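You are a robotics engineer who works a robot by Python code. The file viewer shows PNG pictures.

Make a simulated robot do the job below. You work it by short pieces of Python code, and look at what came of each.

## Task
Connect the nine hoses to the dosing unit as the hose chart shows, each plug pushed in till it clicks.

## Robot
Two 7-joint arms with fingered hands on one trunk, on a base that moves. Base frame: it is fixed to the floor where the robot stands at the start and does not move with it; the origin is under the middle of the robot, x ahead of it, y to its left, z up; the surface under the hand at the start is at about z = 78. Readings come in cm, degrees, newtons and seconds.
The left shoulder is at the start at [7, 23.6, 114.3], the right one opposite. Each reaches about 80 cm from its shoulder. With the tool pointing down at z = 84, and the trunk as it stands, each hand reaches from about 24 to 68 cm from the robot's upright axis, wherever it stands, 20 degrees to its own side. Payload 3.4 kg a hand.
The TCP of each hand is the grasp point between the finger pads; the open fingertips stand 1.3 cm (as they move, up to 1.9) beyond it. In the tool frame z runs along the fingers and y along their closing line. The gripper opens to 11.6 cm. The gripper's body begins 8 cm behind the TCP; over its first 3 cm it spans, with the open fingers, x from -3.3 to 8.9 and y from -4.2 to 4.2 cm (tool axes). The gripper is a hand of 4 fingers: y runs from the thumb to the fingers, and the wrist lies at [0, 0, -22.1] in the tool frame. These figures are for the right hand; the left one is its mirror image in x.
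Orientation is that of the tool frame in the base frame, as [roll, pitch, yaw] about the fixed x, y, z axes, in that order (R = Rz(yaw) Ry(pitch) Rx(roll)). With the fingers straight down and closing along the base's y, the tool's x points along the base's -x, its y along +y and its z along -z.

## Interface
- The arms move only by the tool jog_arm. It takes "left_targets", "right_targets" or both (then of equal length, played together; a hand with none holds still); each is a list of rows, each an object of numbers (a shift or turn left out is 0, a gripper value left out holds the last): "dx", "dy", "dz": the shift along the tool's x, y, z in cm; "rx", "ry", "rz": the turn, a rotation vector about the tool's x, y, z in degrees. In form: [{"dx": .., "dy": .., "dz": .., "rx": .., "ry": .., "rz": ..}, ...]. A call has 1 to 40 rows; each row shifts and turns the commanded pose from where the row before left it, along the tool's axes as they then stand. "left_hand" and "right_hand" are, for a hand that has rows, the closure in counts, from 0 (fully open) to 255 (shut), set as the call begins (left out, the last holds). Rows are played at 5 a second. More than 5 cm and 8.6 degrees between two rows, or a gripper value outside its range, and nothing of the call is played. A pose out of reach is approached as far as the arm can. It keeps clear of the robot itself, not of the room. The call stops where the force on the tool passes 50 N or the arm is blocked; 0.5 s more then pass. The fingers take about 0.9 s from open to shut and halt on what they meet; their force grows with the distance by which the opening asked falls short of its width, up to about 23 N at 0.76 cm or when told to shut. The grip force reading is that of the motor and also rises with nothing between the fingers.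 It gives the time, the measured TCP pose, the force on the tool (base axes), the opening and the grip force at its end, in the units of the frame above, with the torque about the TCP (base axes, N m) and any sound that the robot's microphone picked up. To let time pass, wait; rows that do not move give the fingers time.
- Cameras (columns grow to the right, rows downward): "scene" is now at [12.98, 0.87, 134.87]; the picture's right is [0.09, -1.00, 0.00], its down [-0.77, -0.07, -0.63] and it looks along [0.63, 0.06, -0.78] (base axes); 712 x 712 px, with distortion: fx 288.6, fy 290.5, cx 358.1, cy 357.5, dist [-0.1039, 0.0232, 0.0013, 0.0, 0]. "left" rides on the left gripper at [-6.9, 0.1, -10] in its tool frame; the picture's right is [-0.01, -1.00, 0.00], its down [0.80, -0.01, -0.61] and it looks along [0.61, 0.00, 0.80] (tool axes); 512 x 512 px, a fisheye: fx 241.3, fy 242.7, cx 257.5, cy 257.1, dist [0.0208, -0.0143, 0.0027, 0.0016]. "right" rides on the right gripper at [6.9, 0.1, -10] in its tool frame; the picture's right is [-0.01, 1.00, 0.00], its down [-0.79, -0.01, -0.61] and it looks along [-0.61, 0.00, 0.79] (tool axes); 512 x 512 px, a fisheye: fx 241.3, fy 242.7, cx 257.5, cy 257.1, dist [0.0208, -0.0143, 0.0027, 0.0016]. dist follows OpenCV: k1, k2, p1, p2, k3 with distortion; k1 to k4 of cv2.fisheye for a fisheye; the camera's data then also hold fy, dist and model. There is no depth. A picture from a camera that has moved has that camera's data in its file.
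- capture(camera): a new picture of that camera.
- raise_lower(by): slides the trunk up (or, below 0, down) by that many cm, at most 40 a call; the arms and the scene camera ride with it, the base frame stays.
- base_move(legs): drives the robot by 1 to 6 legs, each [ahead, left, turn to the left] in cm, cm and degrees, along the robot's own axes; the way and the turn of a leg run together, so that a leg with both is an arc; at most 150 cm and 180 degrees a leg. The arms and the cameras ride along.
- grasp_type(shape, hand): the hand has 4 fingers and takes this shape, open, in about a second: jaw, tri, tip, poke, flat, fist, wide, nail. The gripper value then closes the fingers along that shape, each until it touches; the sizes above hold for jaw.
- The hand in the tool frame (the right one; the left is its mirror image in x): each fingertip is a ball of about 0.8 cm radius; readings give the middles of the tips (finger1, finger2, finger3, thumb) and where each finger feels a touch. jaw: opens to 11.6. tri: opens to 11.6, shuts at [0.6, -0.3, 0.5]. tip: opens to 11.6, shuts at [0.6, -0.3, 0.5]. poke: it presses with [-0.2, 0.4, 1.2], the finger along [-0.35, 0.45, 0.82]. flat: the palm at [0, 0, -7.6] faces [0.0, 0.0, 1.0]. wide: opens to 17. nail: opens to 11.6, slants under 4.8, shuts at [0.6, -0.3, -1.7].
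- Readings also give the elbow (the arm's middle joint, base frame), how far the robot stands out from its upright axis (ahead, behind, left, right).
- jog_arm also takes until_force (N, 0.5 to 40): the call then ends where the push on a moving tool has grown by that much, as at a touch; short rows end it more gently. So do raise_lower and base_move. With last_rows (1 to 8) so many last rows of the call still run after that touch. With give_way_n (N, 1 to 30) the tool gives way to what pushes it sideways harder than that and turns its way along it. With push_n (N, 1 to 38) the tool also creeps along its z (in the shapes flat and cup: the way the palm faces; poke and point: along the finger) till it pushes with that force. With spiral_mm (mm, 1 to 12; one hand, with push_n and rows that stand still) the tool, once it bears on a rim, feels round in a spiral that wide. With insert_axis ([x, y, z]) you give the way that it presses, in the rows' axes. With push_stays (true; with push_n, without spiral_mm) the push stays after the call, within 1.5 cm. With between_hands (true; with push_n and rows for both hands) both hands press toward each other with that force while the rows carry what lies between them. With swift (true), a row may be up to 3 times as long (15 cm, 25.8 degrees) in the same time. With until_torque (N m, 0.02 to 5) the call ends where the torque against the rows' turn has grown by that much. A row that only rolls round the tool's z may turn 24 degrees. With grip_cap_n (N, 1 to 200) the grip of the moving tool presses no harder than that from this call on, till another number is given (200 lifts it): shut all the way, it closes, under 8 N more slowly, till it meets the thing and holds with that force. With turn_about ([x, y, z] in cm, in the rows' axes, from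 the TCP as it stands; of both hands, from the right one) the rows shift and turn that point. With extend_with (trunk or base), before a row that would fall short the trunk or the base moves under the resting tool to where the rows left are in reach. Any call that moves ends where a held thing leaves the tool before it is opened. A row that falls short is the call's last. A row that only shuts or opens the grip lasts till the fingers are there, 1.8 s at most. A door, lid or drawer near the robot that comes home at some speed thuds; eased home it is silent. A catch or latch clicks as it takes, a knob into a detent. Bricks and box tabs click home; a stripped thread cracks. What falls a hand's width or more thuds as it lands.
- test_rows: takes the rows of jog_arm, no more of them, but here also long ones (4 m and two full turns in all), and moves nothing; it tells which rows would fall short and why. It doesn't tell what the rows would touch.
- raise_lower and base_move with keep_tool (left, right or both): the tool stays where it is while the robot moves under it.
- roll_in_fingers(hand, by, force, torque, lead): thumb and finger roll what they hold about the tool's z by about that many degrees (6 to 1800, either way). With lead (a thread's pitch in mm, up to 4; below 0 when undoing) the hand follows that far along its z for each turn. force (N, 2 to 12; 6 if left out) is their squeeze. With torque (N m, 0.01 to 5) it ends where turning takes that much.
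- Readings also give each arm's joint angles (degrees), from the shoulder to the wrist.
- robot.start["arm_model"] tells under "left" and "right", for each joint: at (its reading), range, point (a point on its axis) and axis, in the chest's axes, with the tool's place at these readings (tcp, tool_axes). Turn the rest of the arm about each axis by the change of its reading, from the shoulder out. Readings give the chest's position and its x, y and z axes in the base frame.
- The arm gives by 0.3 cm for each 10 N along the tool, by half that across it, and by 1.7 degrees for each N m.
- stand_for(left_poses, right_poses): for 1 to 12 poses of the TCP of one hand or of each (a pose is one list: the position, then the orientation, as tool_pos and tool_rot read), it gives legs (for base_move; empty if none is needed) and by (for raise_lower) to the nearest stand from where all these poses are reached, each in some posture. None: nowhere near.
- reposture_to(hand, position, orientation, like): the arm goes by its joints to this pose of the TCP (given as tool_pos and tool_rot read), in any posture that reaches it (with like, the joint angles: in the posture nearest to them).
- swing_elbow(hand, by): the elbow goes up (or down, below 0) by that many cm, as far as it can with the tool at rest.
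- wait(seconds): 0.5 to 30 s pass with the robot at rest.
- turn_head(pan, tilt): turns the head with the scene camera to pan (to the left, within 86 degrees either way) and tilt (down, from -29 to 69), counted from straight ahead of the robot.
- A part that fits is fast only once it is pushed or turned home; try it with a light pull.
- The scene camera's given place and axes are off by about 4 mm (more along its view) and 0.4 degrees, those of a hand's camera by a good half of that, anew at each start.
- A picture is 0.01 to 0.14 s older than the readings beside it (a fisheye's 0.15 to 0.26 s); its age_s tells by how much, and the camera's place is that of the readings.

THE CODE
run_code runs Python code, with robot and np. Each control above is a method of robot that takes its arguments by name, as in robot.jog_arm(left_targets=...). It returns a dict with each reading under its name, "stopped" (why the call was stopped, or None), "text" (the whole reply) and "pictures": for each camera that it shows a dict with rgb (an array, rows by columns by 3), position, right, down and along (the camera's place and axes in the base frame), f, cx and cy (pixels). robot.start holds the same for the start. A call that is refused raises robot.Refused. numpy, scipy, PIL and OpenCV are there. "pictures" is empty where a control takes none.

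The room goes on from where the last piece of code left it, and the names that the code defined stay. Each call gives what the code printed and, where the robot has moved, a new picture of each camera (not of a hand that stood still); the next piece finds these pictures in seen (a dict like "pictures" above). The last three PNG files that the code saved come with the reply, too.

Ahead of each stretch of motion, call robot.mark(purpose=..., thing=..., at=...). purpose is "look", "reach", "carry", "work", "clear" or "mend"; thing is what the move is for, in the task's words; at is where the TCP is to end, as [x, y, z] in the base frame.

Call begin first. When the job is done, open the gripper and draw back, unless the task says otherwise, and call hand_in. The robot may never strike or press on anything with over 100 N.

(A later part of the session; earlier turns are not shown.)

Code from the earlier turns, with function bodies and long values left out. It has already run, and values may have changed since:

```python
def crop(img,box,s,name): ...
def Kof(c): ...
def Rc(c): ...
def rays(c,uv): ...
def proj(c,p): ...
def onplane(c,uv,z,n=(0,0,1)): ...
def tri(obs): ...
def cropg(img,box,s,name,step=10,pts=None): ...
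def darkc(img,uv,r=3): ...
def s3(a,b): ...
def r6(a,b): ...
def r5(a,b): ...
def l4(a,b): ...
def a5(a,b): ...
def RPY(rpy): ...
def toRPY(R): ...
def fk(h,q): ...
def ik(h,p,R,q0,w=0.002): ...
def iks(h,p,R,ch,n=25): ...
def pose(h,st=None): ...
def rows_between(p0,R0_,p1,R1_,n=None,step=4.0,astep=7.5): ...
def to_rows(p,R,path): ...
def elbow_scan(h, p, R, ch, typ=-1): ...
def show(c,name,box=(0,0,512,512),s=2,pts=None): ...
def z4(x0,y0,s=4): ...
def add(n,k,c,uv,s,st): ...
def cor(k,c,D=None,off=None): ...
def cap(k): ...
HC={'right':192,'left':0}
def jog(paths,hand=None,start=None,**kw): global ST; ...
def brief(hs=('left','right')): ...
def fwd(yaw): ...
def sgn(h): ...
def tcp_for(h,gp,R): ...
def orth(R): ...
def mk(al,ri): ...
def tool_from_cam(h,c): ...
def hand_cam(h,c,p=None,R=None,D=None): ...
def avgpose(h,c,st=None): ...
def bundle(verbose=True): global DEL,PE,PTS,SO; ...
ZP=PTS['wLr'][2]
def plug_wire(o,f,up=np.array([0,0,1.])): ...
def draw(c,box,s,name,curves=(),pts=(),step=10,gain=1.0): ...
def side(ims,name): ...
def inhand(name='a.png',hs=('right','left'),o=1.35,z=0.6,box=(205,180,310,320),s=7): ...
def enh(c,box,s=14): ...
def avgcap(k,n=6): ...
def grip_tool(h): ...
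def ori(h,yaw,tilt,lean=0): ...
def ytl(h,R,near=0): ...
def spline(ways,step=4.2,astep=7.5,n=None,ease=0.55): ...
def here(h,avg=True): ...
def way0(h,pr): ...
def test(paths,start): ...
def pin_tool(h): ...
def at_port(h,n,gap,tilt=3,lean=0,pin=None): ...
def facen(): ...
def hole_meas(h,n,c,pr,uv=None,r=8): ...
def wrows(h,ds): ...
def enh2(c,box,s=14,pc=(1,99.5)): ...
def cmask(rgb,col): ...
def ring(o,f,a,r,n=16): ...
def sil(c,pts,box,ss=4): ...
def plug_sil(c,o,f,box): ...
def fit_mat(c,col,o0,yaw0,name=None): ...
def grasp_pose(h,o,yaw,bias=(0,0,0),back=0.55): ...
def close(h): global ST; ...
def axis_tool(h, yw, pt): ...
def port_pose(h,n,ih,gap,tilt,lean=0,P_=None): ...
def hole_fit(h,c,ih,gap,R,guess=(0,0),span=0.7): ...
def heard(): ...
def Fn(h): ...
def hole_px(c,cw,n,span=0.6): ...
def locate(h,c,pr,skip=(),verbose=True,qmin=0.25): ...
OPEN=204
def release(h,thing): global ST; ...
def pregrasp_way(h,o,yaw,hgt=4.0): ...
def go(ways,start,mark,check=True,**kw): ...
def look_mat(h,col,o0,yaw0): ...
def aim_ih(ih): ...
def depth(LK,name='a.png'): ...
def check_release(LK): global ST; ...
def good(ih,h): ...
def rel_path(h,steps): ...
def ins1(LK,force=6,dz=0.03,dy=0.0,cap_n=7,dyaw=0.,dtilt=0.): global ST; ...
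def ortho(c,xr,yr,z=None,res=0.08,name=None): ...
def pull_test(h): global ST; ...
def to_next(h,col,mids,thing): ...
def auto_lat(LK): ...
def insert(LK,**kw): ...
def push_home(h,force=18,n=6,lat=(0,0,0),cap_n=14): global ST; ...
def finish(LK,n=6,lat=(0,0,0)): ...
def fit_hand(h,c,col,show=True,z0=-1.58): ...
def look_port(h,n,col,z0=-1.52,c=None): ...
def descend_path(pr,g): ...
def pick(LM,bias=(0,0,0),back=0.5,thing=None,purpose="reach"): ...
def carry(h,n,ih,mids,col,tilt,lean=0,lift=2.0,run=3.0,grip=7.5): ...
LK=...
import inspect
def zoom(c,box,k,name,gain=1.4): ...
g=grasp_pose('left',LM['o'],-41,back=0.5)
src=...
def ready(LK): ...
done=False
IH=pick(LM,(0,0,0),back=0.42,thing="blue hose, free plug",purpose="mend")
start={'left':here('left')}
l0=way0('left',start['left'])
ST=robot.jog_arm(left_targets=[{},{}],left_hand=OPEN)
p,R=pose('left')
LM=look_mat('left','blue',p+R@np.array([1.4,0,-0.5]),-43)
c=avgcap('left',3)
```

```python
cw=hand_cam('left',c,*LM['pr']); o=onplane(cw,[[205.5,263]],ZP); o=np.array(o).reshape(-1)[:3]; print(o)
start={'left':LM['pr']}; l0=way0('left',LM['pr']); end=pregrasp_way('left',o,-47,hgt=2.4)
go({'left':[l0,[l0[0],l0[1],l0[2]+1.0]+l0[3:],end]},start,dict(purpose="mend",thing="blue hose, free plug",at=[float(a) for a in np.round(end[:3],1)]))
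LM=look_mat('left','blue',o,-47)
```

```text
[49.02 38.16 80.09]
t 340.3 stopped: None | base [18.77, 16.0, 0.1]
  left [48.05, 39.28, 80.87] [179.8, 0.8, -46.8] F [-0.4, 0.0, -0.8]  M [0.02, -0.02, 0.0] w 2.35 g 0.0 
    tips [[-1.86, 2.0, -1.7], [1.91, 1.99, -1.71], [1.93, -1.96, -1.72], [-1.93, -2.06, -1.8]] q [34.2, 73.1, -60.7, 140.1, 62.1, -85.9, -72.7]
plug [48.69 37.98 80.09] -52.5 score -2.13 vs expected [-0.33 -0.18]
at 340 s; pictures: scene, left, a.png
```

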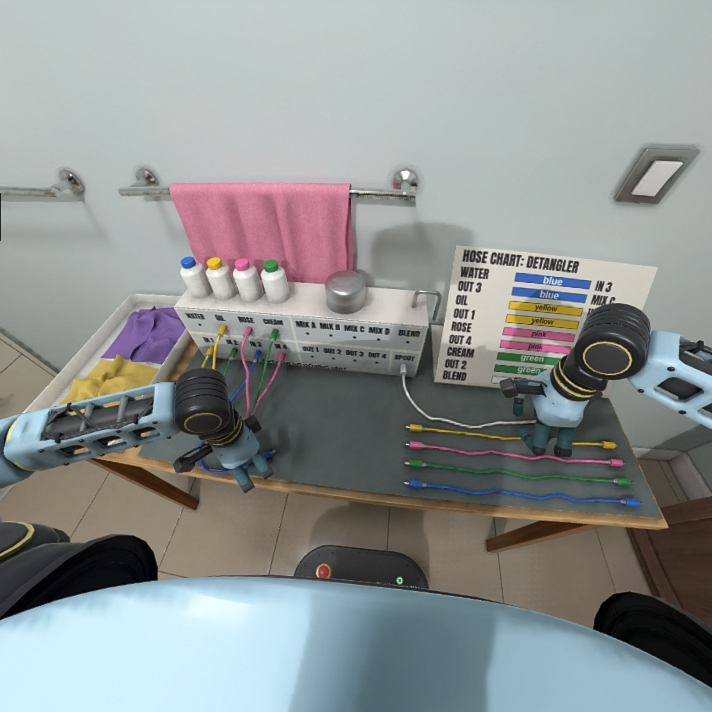

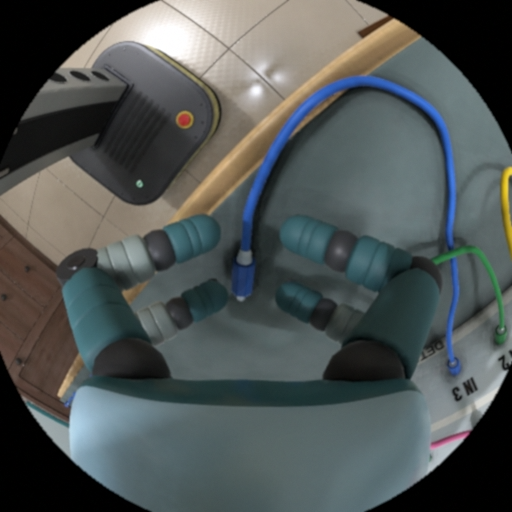

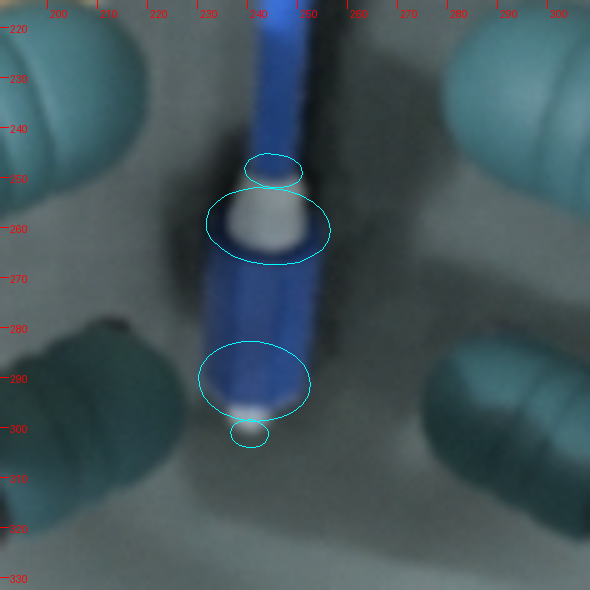

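```python
def wedge(h):
    t=np.array(ST[h+'_fingertips']); T=ST.get(h+'_touch')
    return 'spacing %.2f'%(t[1,1]-t[2,1])
def pick(LM,bias=(0,0,0),back=0.5,thing=None,purpose="reach",soft=2.5,push=3.5):
    global ST
    h=LM['h']; g=grasp_pose(h,LM['o'],LM['yaw'],bias,back)
    robot.mark(purpose=purpose,thing=thing or "%s hose plug"%LM['col'],at=g[0].round(1).tolist())
    jog({h:descend_path(LM['pr'],g)},start={h:LM['pr']},until_force=3.2); brief((h,))
    if ST[h+'_tool_pos'][2]>78.8: print('STOPPED HIGH'); return None
    ST=robot.jog_arm(**{h+'_targets':[{},{},{}],h+'_hand':255},grip_cap_n=5,push_n=push); HC[h]=255; brief((h,))
    ST=robot.jog_arm(**{h+'_targets':[{}]},grip_cap_n=soft); brief((h,))
    c=cap(h); ih=fit_hand(h,c,LM['col'])
    if ih: ih['im'].save('b.png'); ih['pr']=avgpose(h,c)
    return ih
done=False
IH=pick(LM,(0,0,0),back=0.42,thing="blue hose, free plug",purpose="mend")
if good(IH,'left'):
    LK=carry('left','WATER',IH,[[51.5,44,85.5,-38,0,0],[57.5,52,90.5,-14,0,0]],'blue',-0.2,run=2.8,grip=2.5)
    print('sunk by',round(LK['ih']['z']-IH['z'],2))
    if ready(LK):
        d=ins1(LK,force=4,dz=0.05,cap_n=4)
        if d>=0.22: done=finish(LK,n=7,lat=auto_lat(LK))
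print(done)
```

```text
t 342.7 stopped: stopped in row 9 (left hand): the force on the tool changed by as much as was asked; the commanded pose now lies on the row's line, as far along as the tool got | base [18.77, 16.01, 0.1]
  left [47.78, 39.06, 78.36] [179.9, 1.2, -52.7] F [0.3, -0.3, 2.0]  M [-0.02, -0.04, 0.01] w 2.37 g 0.1 
    tips [[-1.86, 2.0, -1.7], [1.84, 1.89, -1.82], [1.87, -1.94, -1.77], [-1.93, -2.06, -1.8]] q [32.1, 71.3, -63.7, 137.8, 57.2, -84.0, -78.3]
  >> left_touch: [-, -, [2.23, -1.81, -0.89], -]
  >> stopped in row 9 (left hand): the force on the tool changed by as much as was asked; the commanded pose now lies on the row's line, as far along as the tool got
t 344.6 stopped: None | base [18.77, 16.01, 0.1]
  left [47.88, 39.15, 78.36] [179.9, 1.2, -52.7] F [0.8, 1.5, 2.4] [0.03, 0.87, 2.04] M [-0.06, 0.0, 0.0] w 0.22 g 4.8 
    tips [[-1.98, 0.93, -1.67], [1.94, 1.13, -1.79], [1.91, -1.23, -1.8], [-1.89, -0.71, -1.66]] q [32.1, 71.4, -63.6, 137.7, 57.3, -83.9, -78.5]
  >> left_touch: [-, [1.93, 0.57, -1.68], [1.88, -0.71, -1.61], [-1.47, -0.41, -0.83]]
t 345.4 stopped: None | base [18.77, 16.01, 0.1]
  left [47.87, 39.14, 78.36] [179.9, 1.2, -52.7] F [0.6, 1.1, 4.1] [0.34, 1.31, 3.93] M [-0.01, 0.01, 0.04] w 0.23 g 2.7 
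    tips [[-1.98, 0.93, -1.67], [1.84, 1.27, -1.82], [1.91, -1.23, -1.8], [-1.89, -0.86, -1.7]] q [32.1, 71.4, -63.6, 137.7, 57.3, -83.9, -78.5]
  >> left_touch: [[-1.39, 0.59, -0.83], [1.99, 0.56, -1.69], [1.94, -0.68, -1.67], [-1.42, -0.38, -0.8]]
in hand: back 0.47 y -0.07 z -1.58 yaw -0.0 pitch 1.1 pin [ 5.05 -0.07 -1.64]
t 349.2 stopped: None | base [18.77, 16.0, 0.1]
  left [66.62, 56.5, 90.02] [-179.8, 0.2, -1.3] F [-1.0, -0.5, 0.6]  M [0.0, -0.05, -0.07] w 0.17 g 2.4 
    tips [[-1.92, 0.86, -1.62], [1.86, 1.17, -1.82], [1.88, -1.07, -1.9], [-1.92, -0.71, -1.58]] q [51.9, 66.4, -46.1, 92.7, 75.8, -98.6, -71.9]
NO PLUG IN THE PINCH
Traceback (most recent call last):
  File "code104", line 19, in <module>
    print('sunk by',round(LK['ih']['z']-IH['z'],2))
                          ~~^^^^^^
TypeError: 'NoneType' object is not subscriptable
at 349 s; pictures: scene, left, b.png
```

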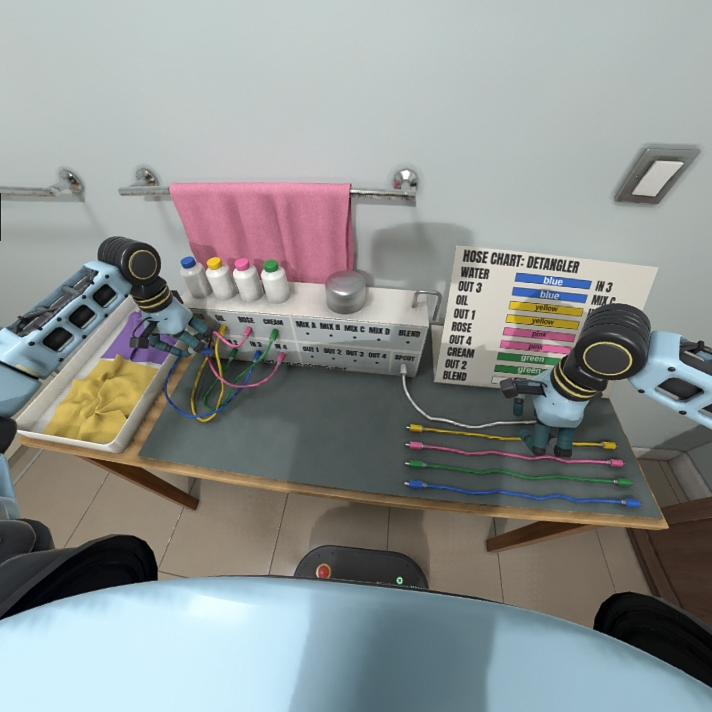

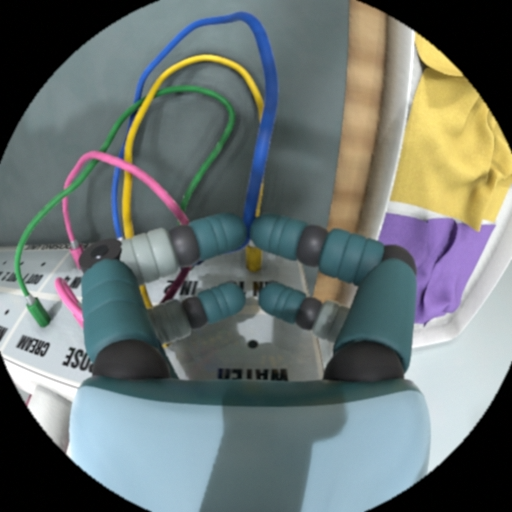

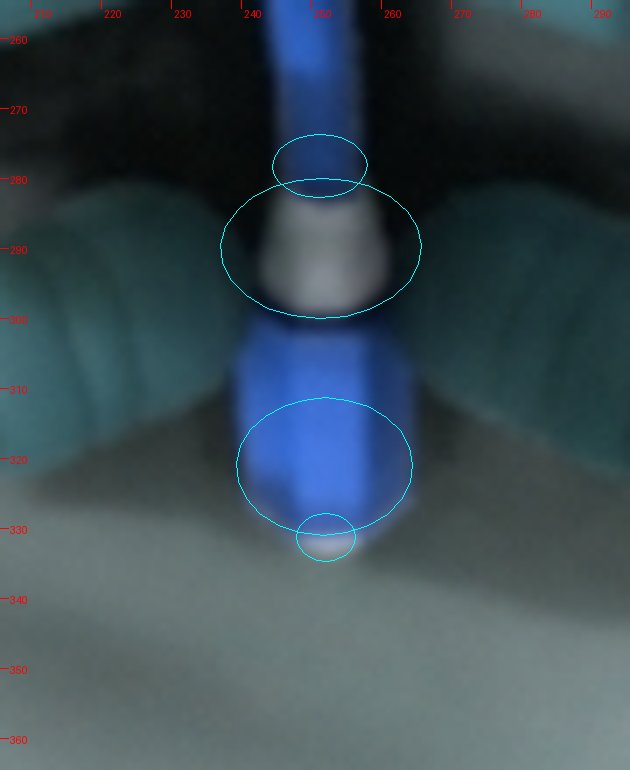

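```python
c=avgcap('left',4); zoom(c,(10,100,330,360),4,'a.png',1.5)
s=cor('scene',avgcap('scene',5)); draw(s,(150,300,300,440),8,'b.png')
print(ST['text'][:900])
```

```text
time_s: 349.2
left_tool_pos: [66.62, 56.5, 90.02]
left_tool_rot: [-179.8, 0.2, -1.3]
left_wrist_force: [-1.0, -0.5, 0.6]
left_moment: [0.0, -0.05, -0.07]
left_width: 0.17
left_finger_force: 2.4
left_shape: nail
left_fingertips: [[-1.92, 0.86, -1.62], [1.86, 1.17, -1.82], [1.88, -1.07, -1.9], [-1.92, -0.71, -1.58]]
left_joint angles: [51.9, 66.4, -46.1, 92.7, 75.8, -98.6, -71.9]
left_elbow: [37.09, 63.9, 108.6]
right_tool_pos: [55.01, -10.08, 90.57]
right_tool_rot: [179.9, 0.2, 89.9]
right_wrist_force: [-0.1, 0.8, 0.8]
right_moment: [-0.01, -0.01, 0.0]
right_width: 2.41
right_finger_force: 0.1
right_shape: nail
right_fingertips: [[1.93, 2.01, -1.69], [-1.93, 1.97, -1.79], [-1.91, -2.03, -1.72], [1.84, -2.0, -1.65]]
right_joint angles: [75.4, 75.6, -78.5, 131.3, 85.3, -90.3, 55.3]
right_elbow: [34.96, -33.3, 112.66]
left joints allow a turn about the tool's z of: [100.0, -250.0]
trunk trav
at 349 s; pictures: a.png, b.png
```

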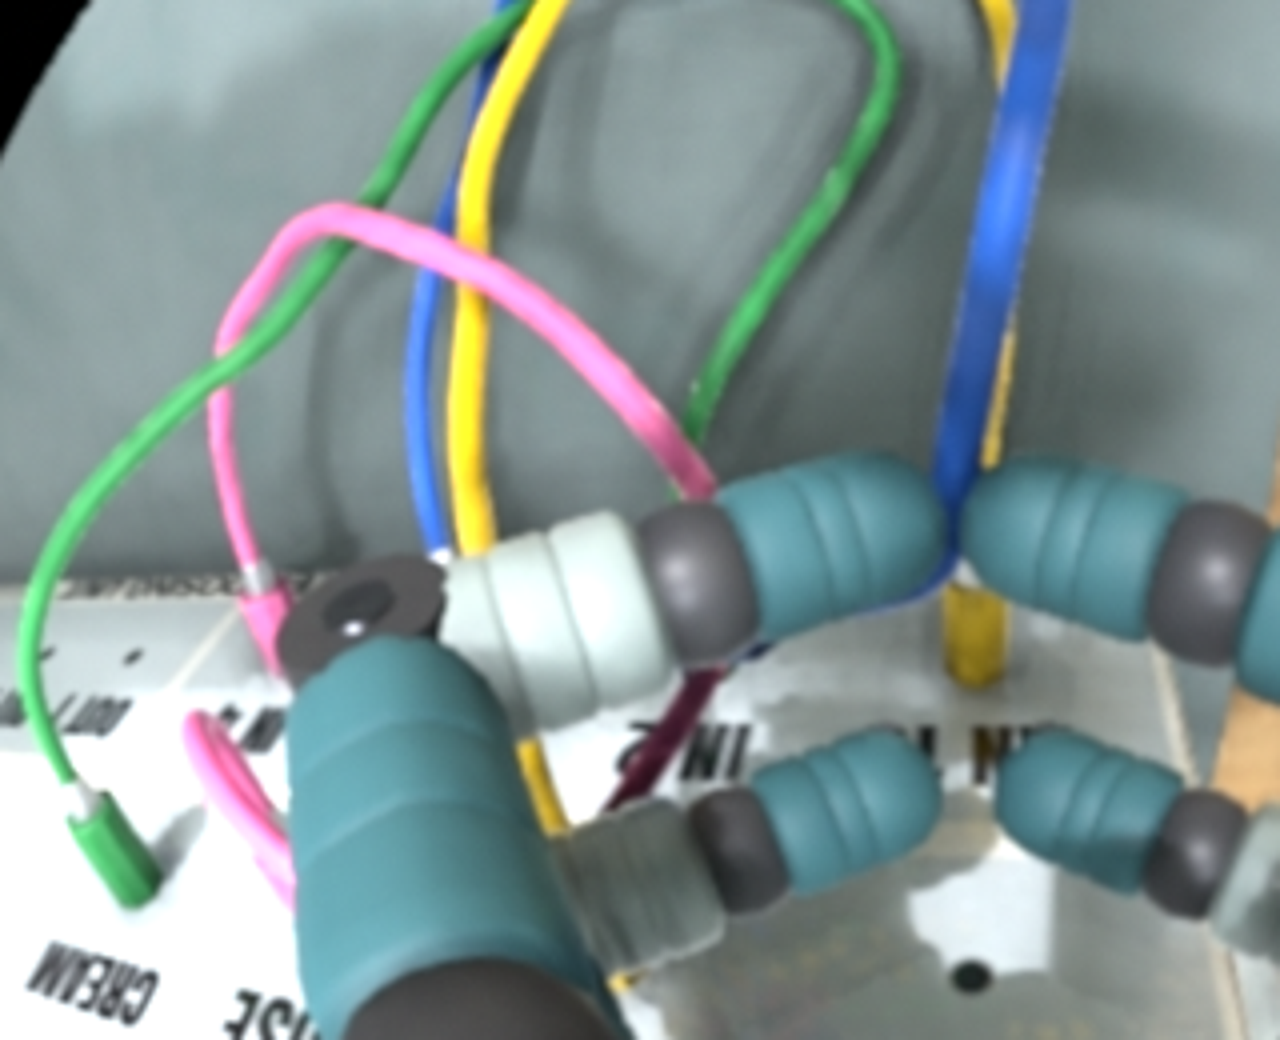

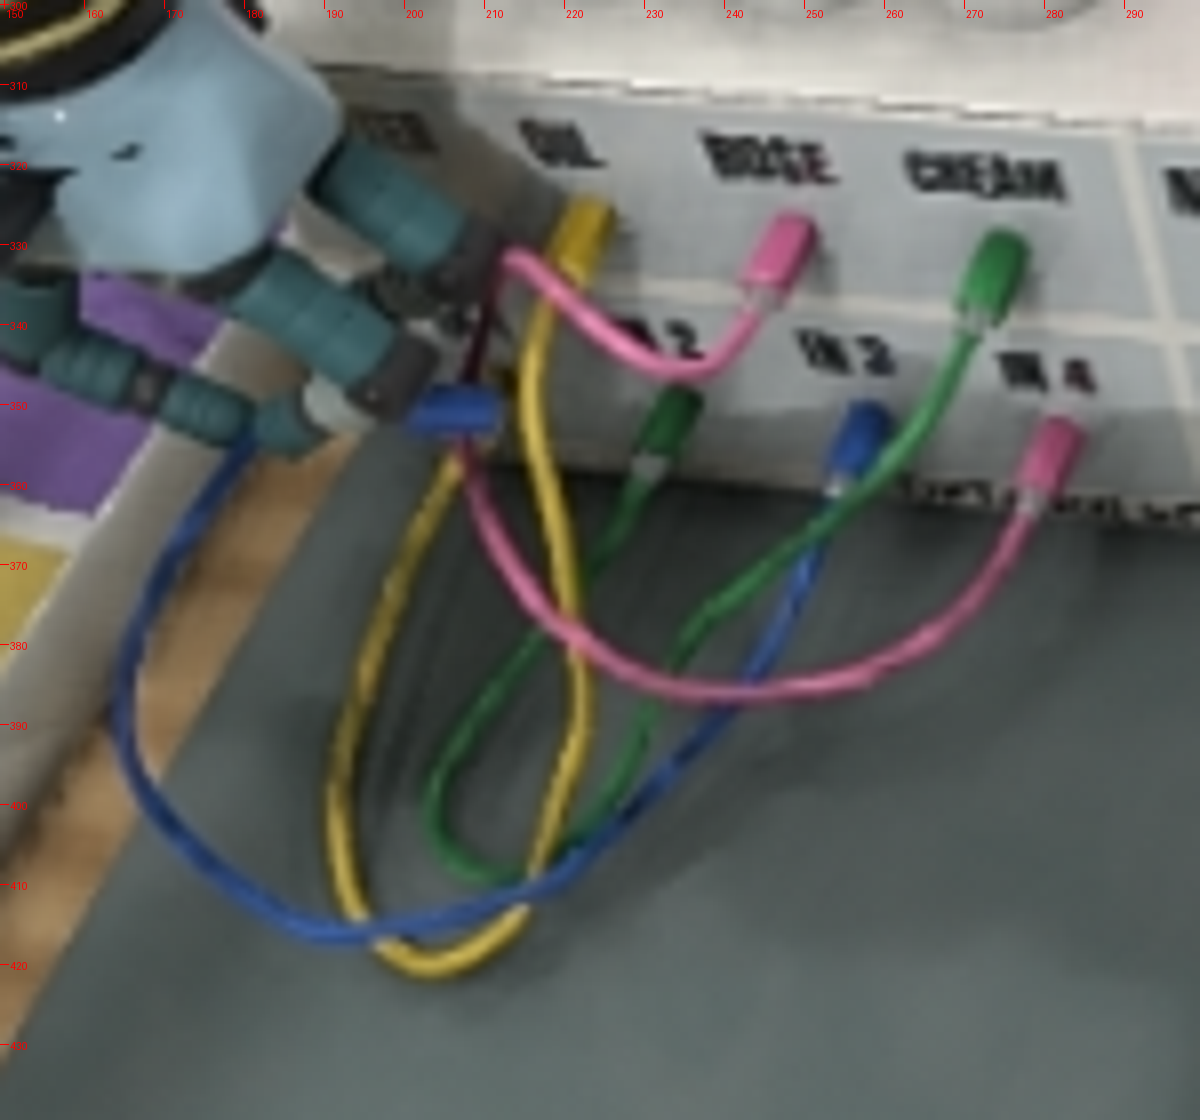

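```python
start={'left':here('left')}; l0=way0('left',start['left'])
go({'left':[l0,[63.5,55.5,92.5,-3,0,0],[58,52,96,-15,0,0]]},start,dict(purpose="mend",thing="blue hose, free plug",at=[58,52,96]),grip_cap_n=4.5)
c=avgcap('left',3); s=cor('scene',avgcap('scene',4)); draw(s,(150,300,330,480),6,'b.png')
```

```text
t 350.6 stopped: None | base [18.77, 16.0, 0.1]
  left [58.05, 51.98, 96.05] [-180.0, -0.2, -15.0] F [-0.2, 0.7, -0.2]  M [-0.03, 0.01, -0.03] w 0.1 g 4.6 
    tips [[-1.9, 0.92, -1.78], [1.9, 0.94, -2.04], [1.94, -0.93, -1.91], [-1.88, -0.67, -1.73]] q [49.0, 82.2, -40.0, 119.0, 89.8, -100.4, -70.4]
at 351 s; pictures: scene, left, b.png
```

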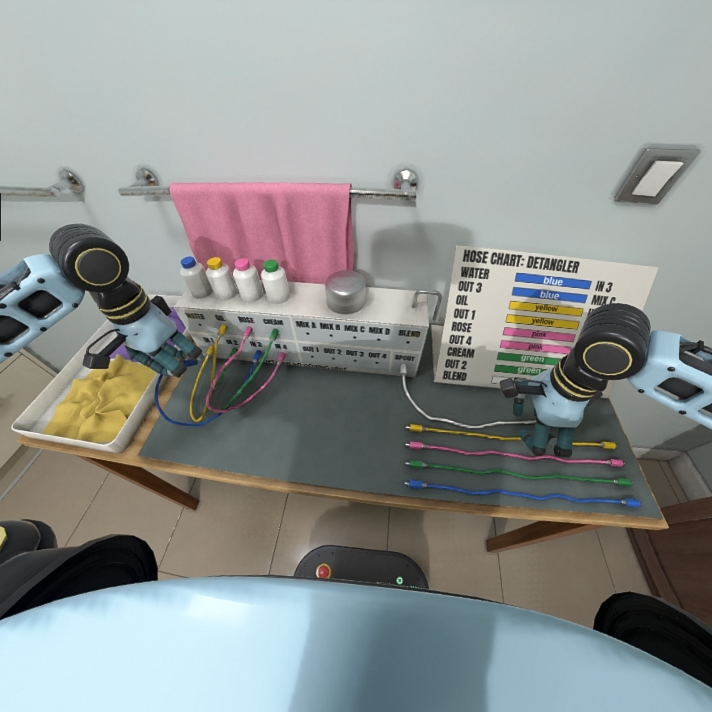

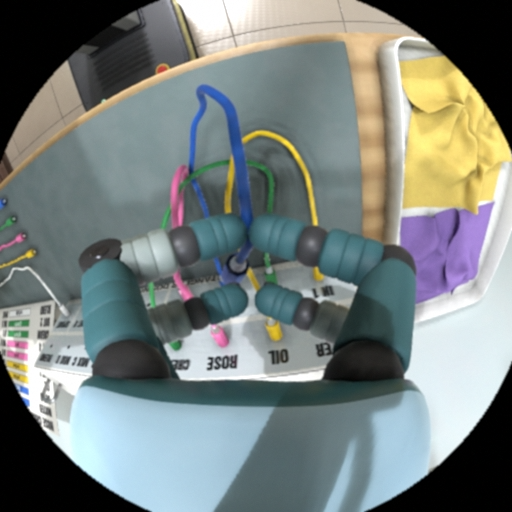

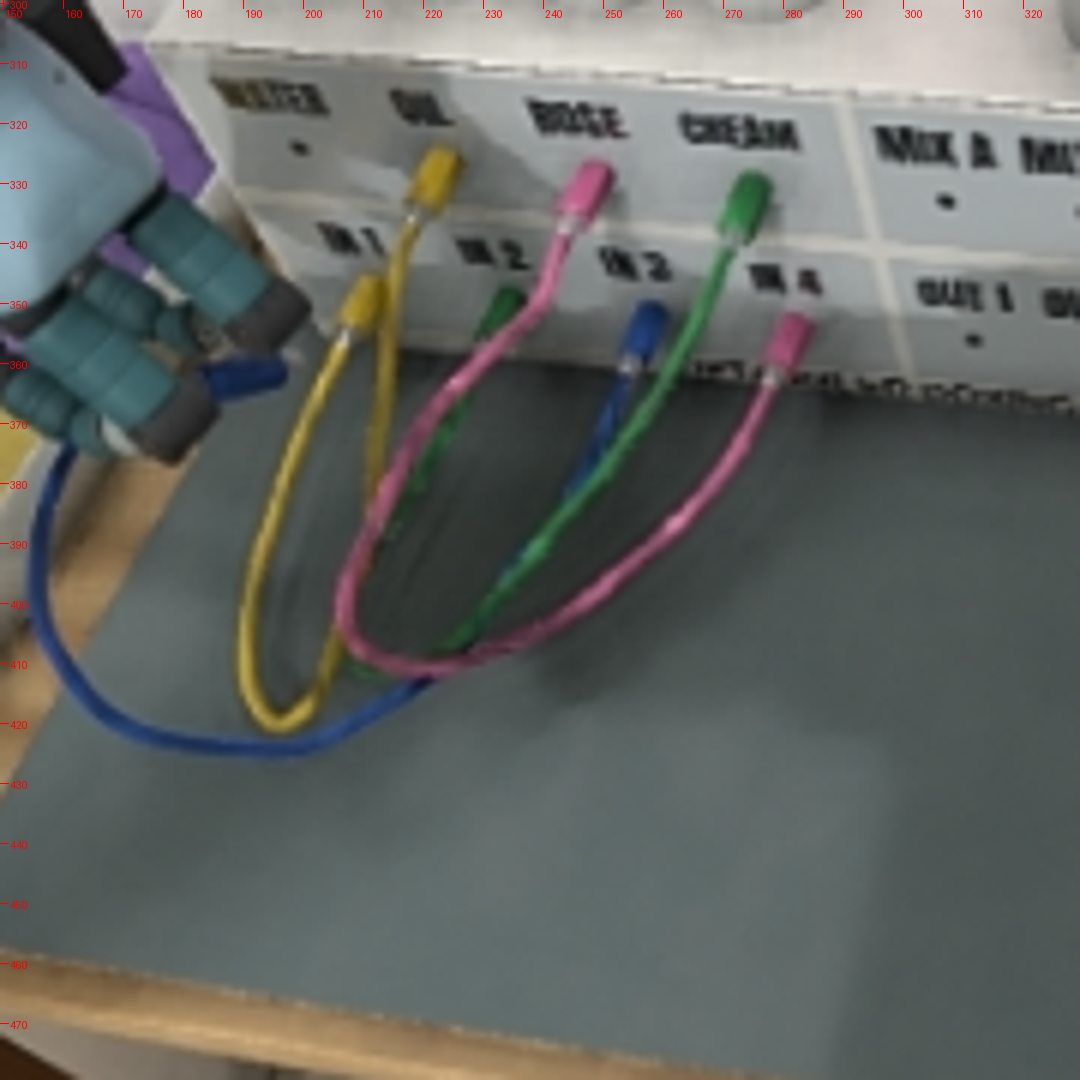

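```python
cw=hand_cam('left',c,*avgpose('left',c))
zoom(c,(130,60,350,280),5,'a.png',1.3)
def epi(col,uvs):
    M=cmask(c['rgb'],col)
    for uv in uvs:
        d=rays(s,uv)[0]; zs=np.arange(79.5,95,.1); P=s['position']+d*((zs-s['position'][2])/d[2])[:,None]
        q=proj(cw,P); ok=(q>0).all(1)&(q<511).all(1); v=np.zeros(len(zs)); v[ok]=M[q[ok,1].round().astype(int),q[ok,0].round().astype(int)]
        idx=np.where(v>0.15)[0]; gs=np.split(idx,np.where(np.diff(idx)>2)[0]+1) if len(idx) else []
        print(col,uv,[P[int(g.mean())].round(1).tolist() for g in gs])
epi('pink',[(240,349),(225,364),(213,381),(207,398),(211,409),(222,411),(240,404),(262,387)])
epi('yellow',[(214,355),(212,375),(204,410),(196,420),(190,405),(197,372)])
epi('green',[(264,360),(250,378),(238,392),(226,406)])
epi('blue',[(215,416),(195,424),(170,421),(156,400)])
```

```text
pink (240, 349) []
pink (225, 364) [[61.8, 45.0, 92.7]]
pink (213, 381) []
pink (207, 398) [[57.8, 49.8, 86.2], [55.5, 46.9, 90.4]]
pink (211, 409) [[57.0, 50.0, 83.0], [54.8, 47.0, 87.6]]
pink (222, 411) [[58.4, 49.2, 79.9], [55.6, 45.9, 85.5]]
pink (240, 404) [[58.4, 43.7, 83.9]]
pink (262, 387) []
yellow (214, 355) [[65.7, 50.0, 90.1]]
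yellow (212, 375) []
yellow (204, 410) [[55.9, 50.4, 84.5]]
yellow (196, 420) [[55.1, 53.4, 81.1]]
yellow (190, 405) [[58.5, 56.6, 80.8]]
yellow (197, 372) [[65.7, 57.1, 83.3]]
green (264, 360) [[65.5, 39.0, 90.1]]
green (250, 378) []
green (238, 392) [[59.1, 43.2, 87.4]]
green (226, 406) [[56.8, 45.5, 85.5]]
blue (215, 416) [[57.0, 50.3, 79.9], [54.6, 47.2, 85.1]]
blue (195, 424) [[53.0, 51.4, 83.8], [51.6, 49.2, 87.1]]
blue (170, 421) [[50.1, 51.5, 90.8]]
blue (156, 400) [[51.8, 52.8, 94.8]]
at 351 s; pictures: a.png
```

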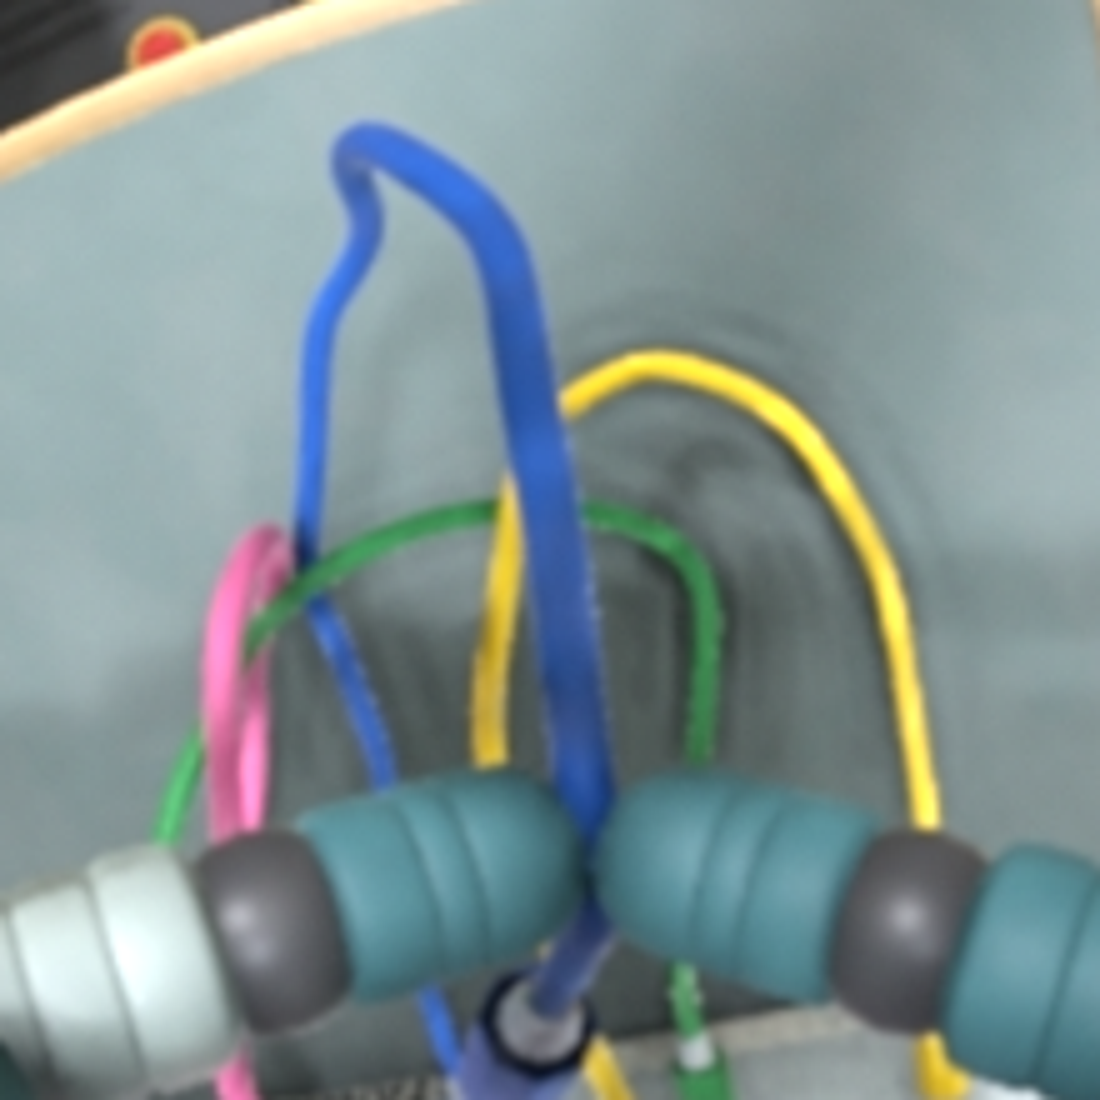

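```python
start={'left':here('left')}; l0=way0('left',start['left'])
go({'left':[l0,[52.5,45,96,-42,0,0],[51.5,36,89.5,-66,0,0],[53,31.5,82.5,-72,-1,0],[53.3,30.5,80.0,-73,-1,0]]},start,dict(purpose="mend",thing="blue hose, free plug",at=[53.3,30.5,80.0]))
ST=robot.jog_arm(left_targets=[{},dict(dz=-0.5),dict(dz=-0.7),dict(dz=-0.4)],left_hand=OPEN); HC['left']=OPEN
brief(('left',))
c=avgcap('left',2); zoom(c,(170,190,330,350),6,'b.png',1.5)
```

```text
t 354.4 stopped: None | base [18.77, 16.0, 0.1]
  left [53.21, 30.58, 80.15] [179.8, 1.3, -73.0] F [-0.3, -0.2, -1.0]  M [0.02, 0.0, -0.01] w 0.11 g 4.6 
    tips [[-1.9, 0.92, -1.78], [1.9, 0.94, -2.04], [1.94, -0.93, -1.91], [-1.88, -0.67, -1.73]] q [45.1, 47.5, -68.3, 125.9, 58.9, -96.9, -92.1]
t 356.3 stopped: None | base [18.77, 16.01, 0.1]
  left [53.17, 30.34, 81.79] [179.9, 1.3, -73.0] F [-0.4, -0.1, -0.6]  M [0.01, 0.01, -0.01] w 2.27 g 0.2 
    tips [[-1.89, 1.98, -1.64], [1.87, 1.96, -1.8], [1.96, -1.88, -1.67], [-1.92, -1.99, -1.69]] q [46.5, 47.5, -66.9, 127.4, 60.9, -99.0, -91.2]
at 356 s; pictures: scene, left, b.png
```

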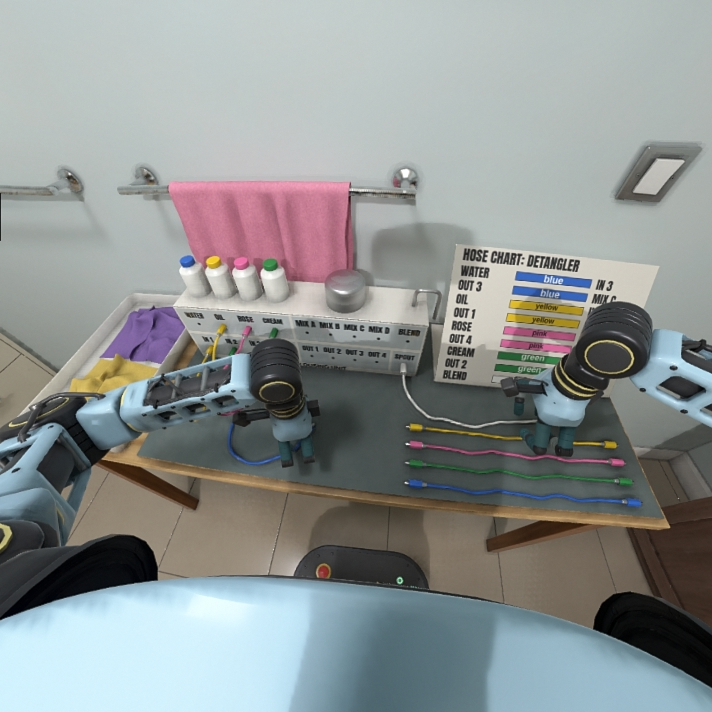

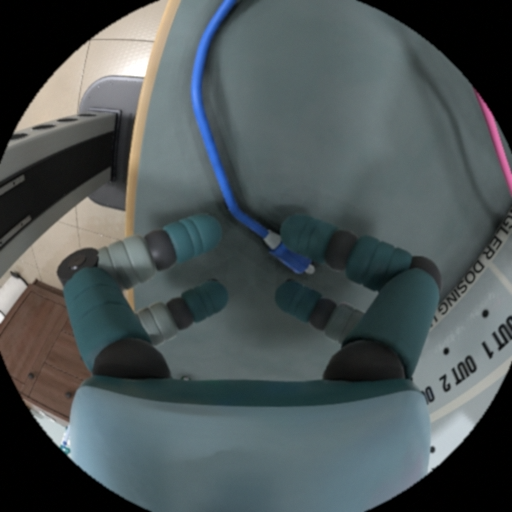

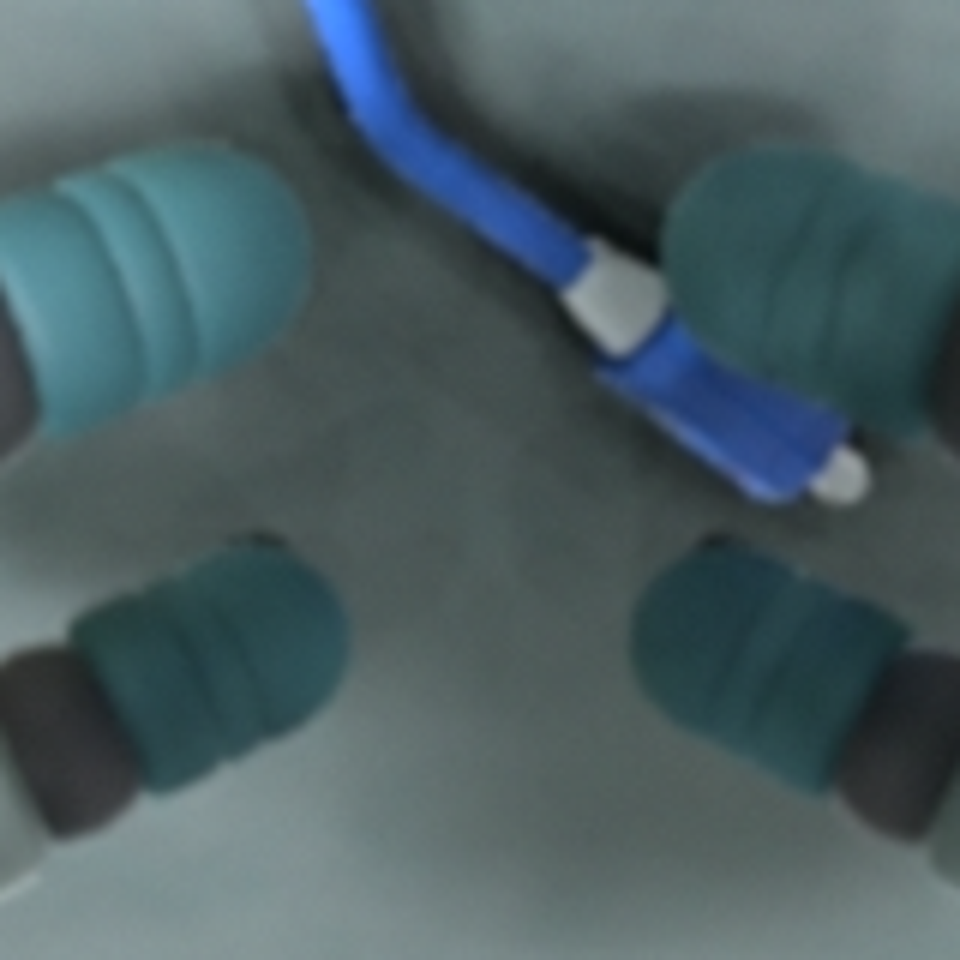

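```python
pr=avgpose('left',c); cw=hand_cam('left',c,*pr)
P=np.array(onplane(cw,[[276,245],[310,269]],ZP)).reshape(2,3); d=P[1]-P[0]; yw=np.degrees(np.arctan2(d[1],d[0])); print(P,yw)
LM=look_mat('left','blue',P[0],yw)
end=pregrasp_way('left',LM['o'],LM['yaw'],hgt=2.4); l0=way0('left',LM['pr'])
go({'left':[l0,end]},{'left':LM['pr']},dict(purpose="mend",thing="blue hose, free plug",at=[float(a) for a in np.round(end[:3],1)]))
LM=look_mat('left','blue',LM['o'],LM['yaw'])
```

```text
[[54.84 29.93 80.09]
 [57.54 28.88 80.09]] -21.19313240225694
plug [54.72 30.04 80.09] -25.6 score -1.39 vs expected [-0.12  0.12]
t 358.6 stopped: None | base [18.77, 16.01, 0.1]
  left [53.53, 30.78, 80.88] [179.9, 1.0, -25.7] F [-0.1, -0.3, -0.7]  M [0.0, 0.0, -0.04] w 2.27 g 0.1 
    tips [[-1.89, 1.98, -1.64], [1.87, 1.96, -1.8], [1.96, -1.88, -1.67], [-1.92, -1.99, -1.69]] q [39.7, 46.4, -60.9, 126.2, 57.9, -100.4, -47.6]
plug [54.57 30.14 80.09] -24.4 score -2.34 vs expected [-0.15  0.09]
at 359 s; pictures: scene, left, a.png
```

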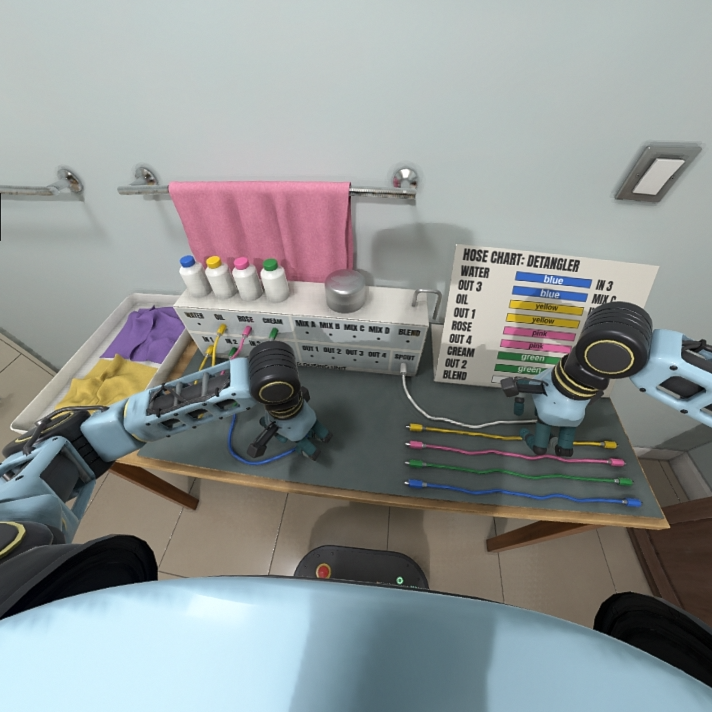

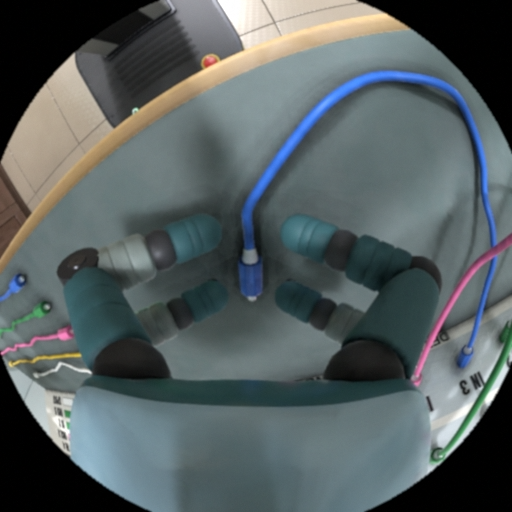

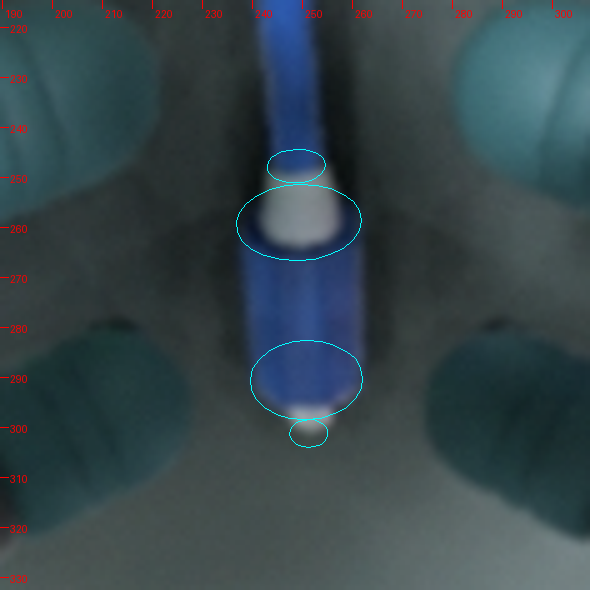

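```python
def pick(LM,bias=(0,0,0),back=0.5,thing=None,purpose="reach",push=3.5):
    global ST
    h=LM['h']; g=grasp_pose(h,LM['o'],LM['yaw'],bias,back)
    robot.mark(purpose=purpose,thing=thing or "%s hose plug"%LM['col'],at=g[0].round(1).tolist())
    jog({h:descend_path(LM['pr'],g)},start={h:LM['pr']},until_force=3.2); brief((h,))
    if ST[h+'_tool_pos'][2]>78.8: print('STOPPED HIGH'); return None
    ST=robot.jog_arm(**{h+'_targets':[{},{},{}],h+'_hand':255},grip_cap_n=4.5,push_n=push); HC[h]=255; brief((h,))
    c=cap(h); ih=fit_hand(h,c,LM['col'])
    if ih: ih['im'].save('b.png'); ih['pr']=avgpose(h,c)
    return ih
def insert(LK,force=5,dz=0.05,cap_n=6,dy=0.):
    h=LK['h']
    try: d=ins1(LK,force=force,dz=dz,cap_n=cap_n,dy=dy)
    except TypeError: print('PLUG LEFT THE PINCH'); return False
    if d<0.24: print('NOT DEEP ENOUGH'); return False
    return finish(LK,n=7,lat=auto_lat(LK))
def place(h,port,IH,mids,col,tilt=0.,run=2.8,**kw):
    global LK
    LK=carry(h,port,IH,mids,col,tilt,run=run,grip=4.5)
    if LK: print('sunk by',round(LK['ih']['z']-IH['z'],2))
    return ready(LK) and insert(LK,**kw)
done=False
IH=pick(LM,(0,0,0),back=0.42,thing="blue hose, free plug",purpose="mend")
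if good(IH,'left'):
    done=place('left','WATER',IH,[[53,31.5,90,-22,0,0],[54,40,96,-16,0,0],[57.5,51,96,-8,0,0],[61,56.3,92.3,-3,0,0]],'blue',0.0)
print(done)
```

```text
t 360.9 stopped: stopped in row 8 (left hand): the force on the tool changed by as much as was asked; the commanded pose now lies on the row's line, as far along as the tool got | base [18.77, 16.0, 0.1]
  left [53.21, 30.64, 78.47] [-179.9, 0.7, -24.6] F [0.6, -0.8, 2.7]  M [0.02, 0.0, 0.01] w 2.31 g 0.1 
    tips [[-1.89, 1.98, -1.64], [1.87, 1.96, -1.8], [1.92, -1.83, -1.86], [-1.92, -1.99, -1.69]] q [37.4, 46.5, -62.9, 124.5, 54.2, -97.1, -47.3]
  >> left_touch: [-, -, [2.33, -1.66, -0.79], [-1.43, -1.87, -0.84]]
  >> stopped in row 8 (left hand): the force on the tool changed by as much as was asked; the commanded pose now lies on the row's line, as far along as the tool got
t 362.6 stopped: None | base [18.77, 16.0, 0.1]
  left [53.19, 30.65, 78.47] [-179.9, 0.7, -24.6] F [-0.9, 0.0, 0.6] [-0.05, 0.56, 3.12] M [0.03, -0.01, 0.01] w 0.36 g 4.4 
    tips [[-1.93, 0.91, -1.65], [1.88, 1.34, -1.83], [1.93, -1.29, -1.88], [-1.88, -0.84, -1.68]] q [37.4, 46.5, -62.9, 124.5, 54.2, -97.1, -47.3]
  >> left_touch: [-, [1.92, 0.75, -1.59], [1.87, -0.73, -1.58], -]
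in hand: back 0.60 y -0.02 z -1.57 yaw -0.1 pitch 0.5 pin [ 4.92 -0.02 -1.6 ]
t 366.9 stopped: None | base [18.77, 16.01, 0.1]
  left [66.69, 56.69, 89.93] [179.9, 0.3, -1.5] F [0.2, -0.7, -0.8]  M [0.0, -0.02, 0.02] w 0.33 g 4.1 
    tips [[-1.93, 0.91, -1.65], [1.88, 1.15, -1.85], [1.87, -1.31, -1.66], [-1.88, -0.84, -1.68]] q [59.4, 68.5, -55.6, 91.9, 79.5, -96.0, -71.9]
  >> left_touch: [-, [1.91, 0.71, -1.6], [1.82, -0.68, -1.57], -]
in hand: back 0.61 y -0.05 z -1.46 yaw 1.0 pitch 1.2 pin [ 4.91  0.01 -1.52]
landmarks [('WATER', array([249.6 , 341.16]), 0.245783731341362)]
gap 1.33 offset (left,up) by map [-0.29 -0.06] seen [-0.12 -0.03] q 4.9 plug heading -1.1 pitch 0.9
sunk by 0.12
t 370.6 stopped: stopped in row 14 (left hand): the force on the tool changed by as much as was asked; the commanded pose now lies on the row's line, as far along as the tool got | base [18.77, 16.01, 0.1]
  left [68.76, 56.66, 90.16] [180.0, 0.0, -1.4] F [-3.4, 1.6, 0.9]  M [0.0, -0.04, -0.03] w 0.18 g 6.3 
    tips [[-1.96, 0.86, -1.72], [1.85, 0.79, -2.04], [1.94, -0.77, -2.01], [-1.88, -0.84, -1.68]] q [61.5, 63.7, -55.8, 86.1, 77.2, -97.2, -73.7]
  >> stopped in row 14 (left hand): the force on the tool changed by as much as was asked; the commanded pose now lies on the row's line, as far along as the tool got
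NO PLUG IN THE PINCH
landmarks []
PLUG LEFT THE PINCH
False
at 371 s; pictures: scene, left, b.png, c.png
```

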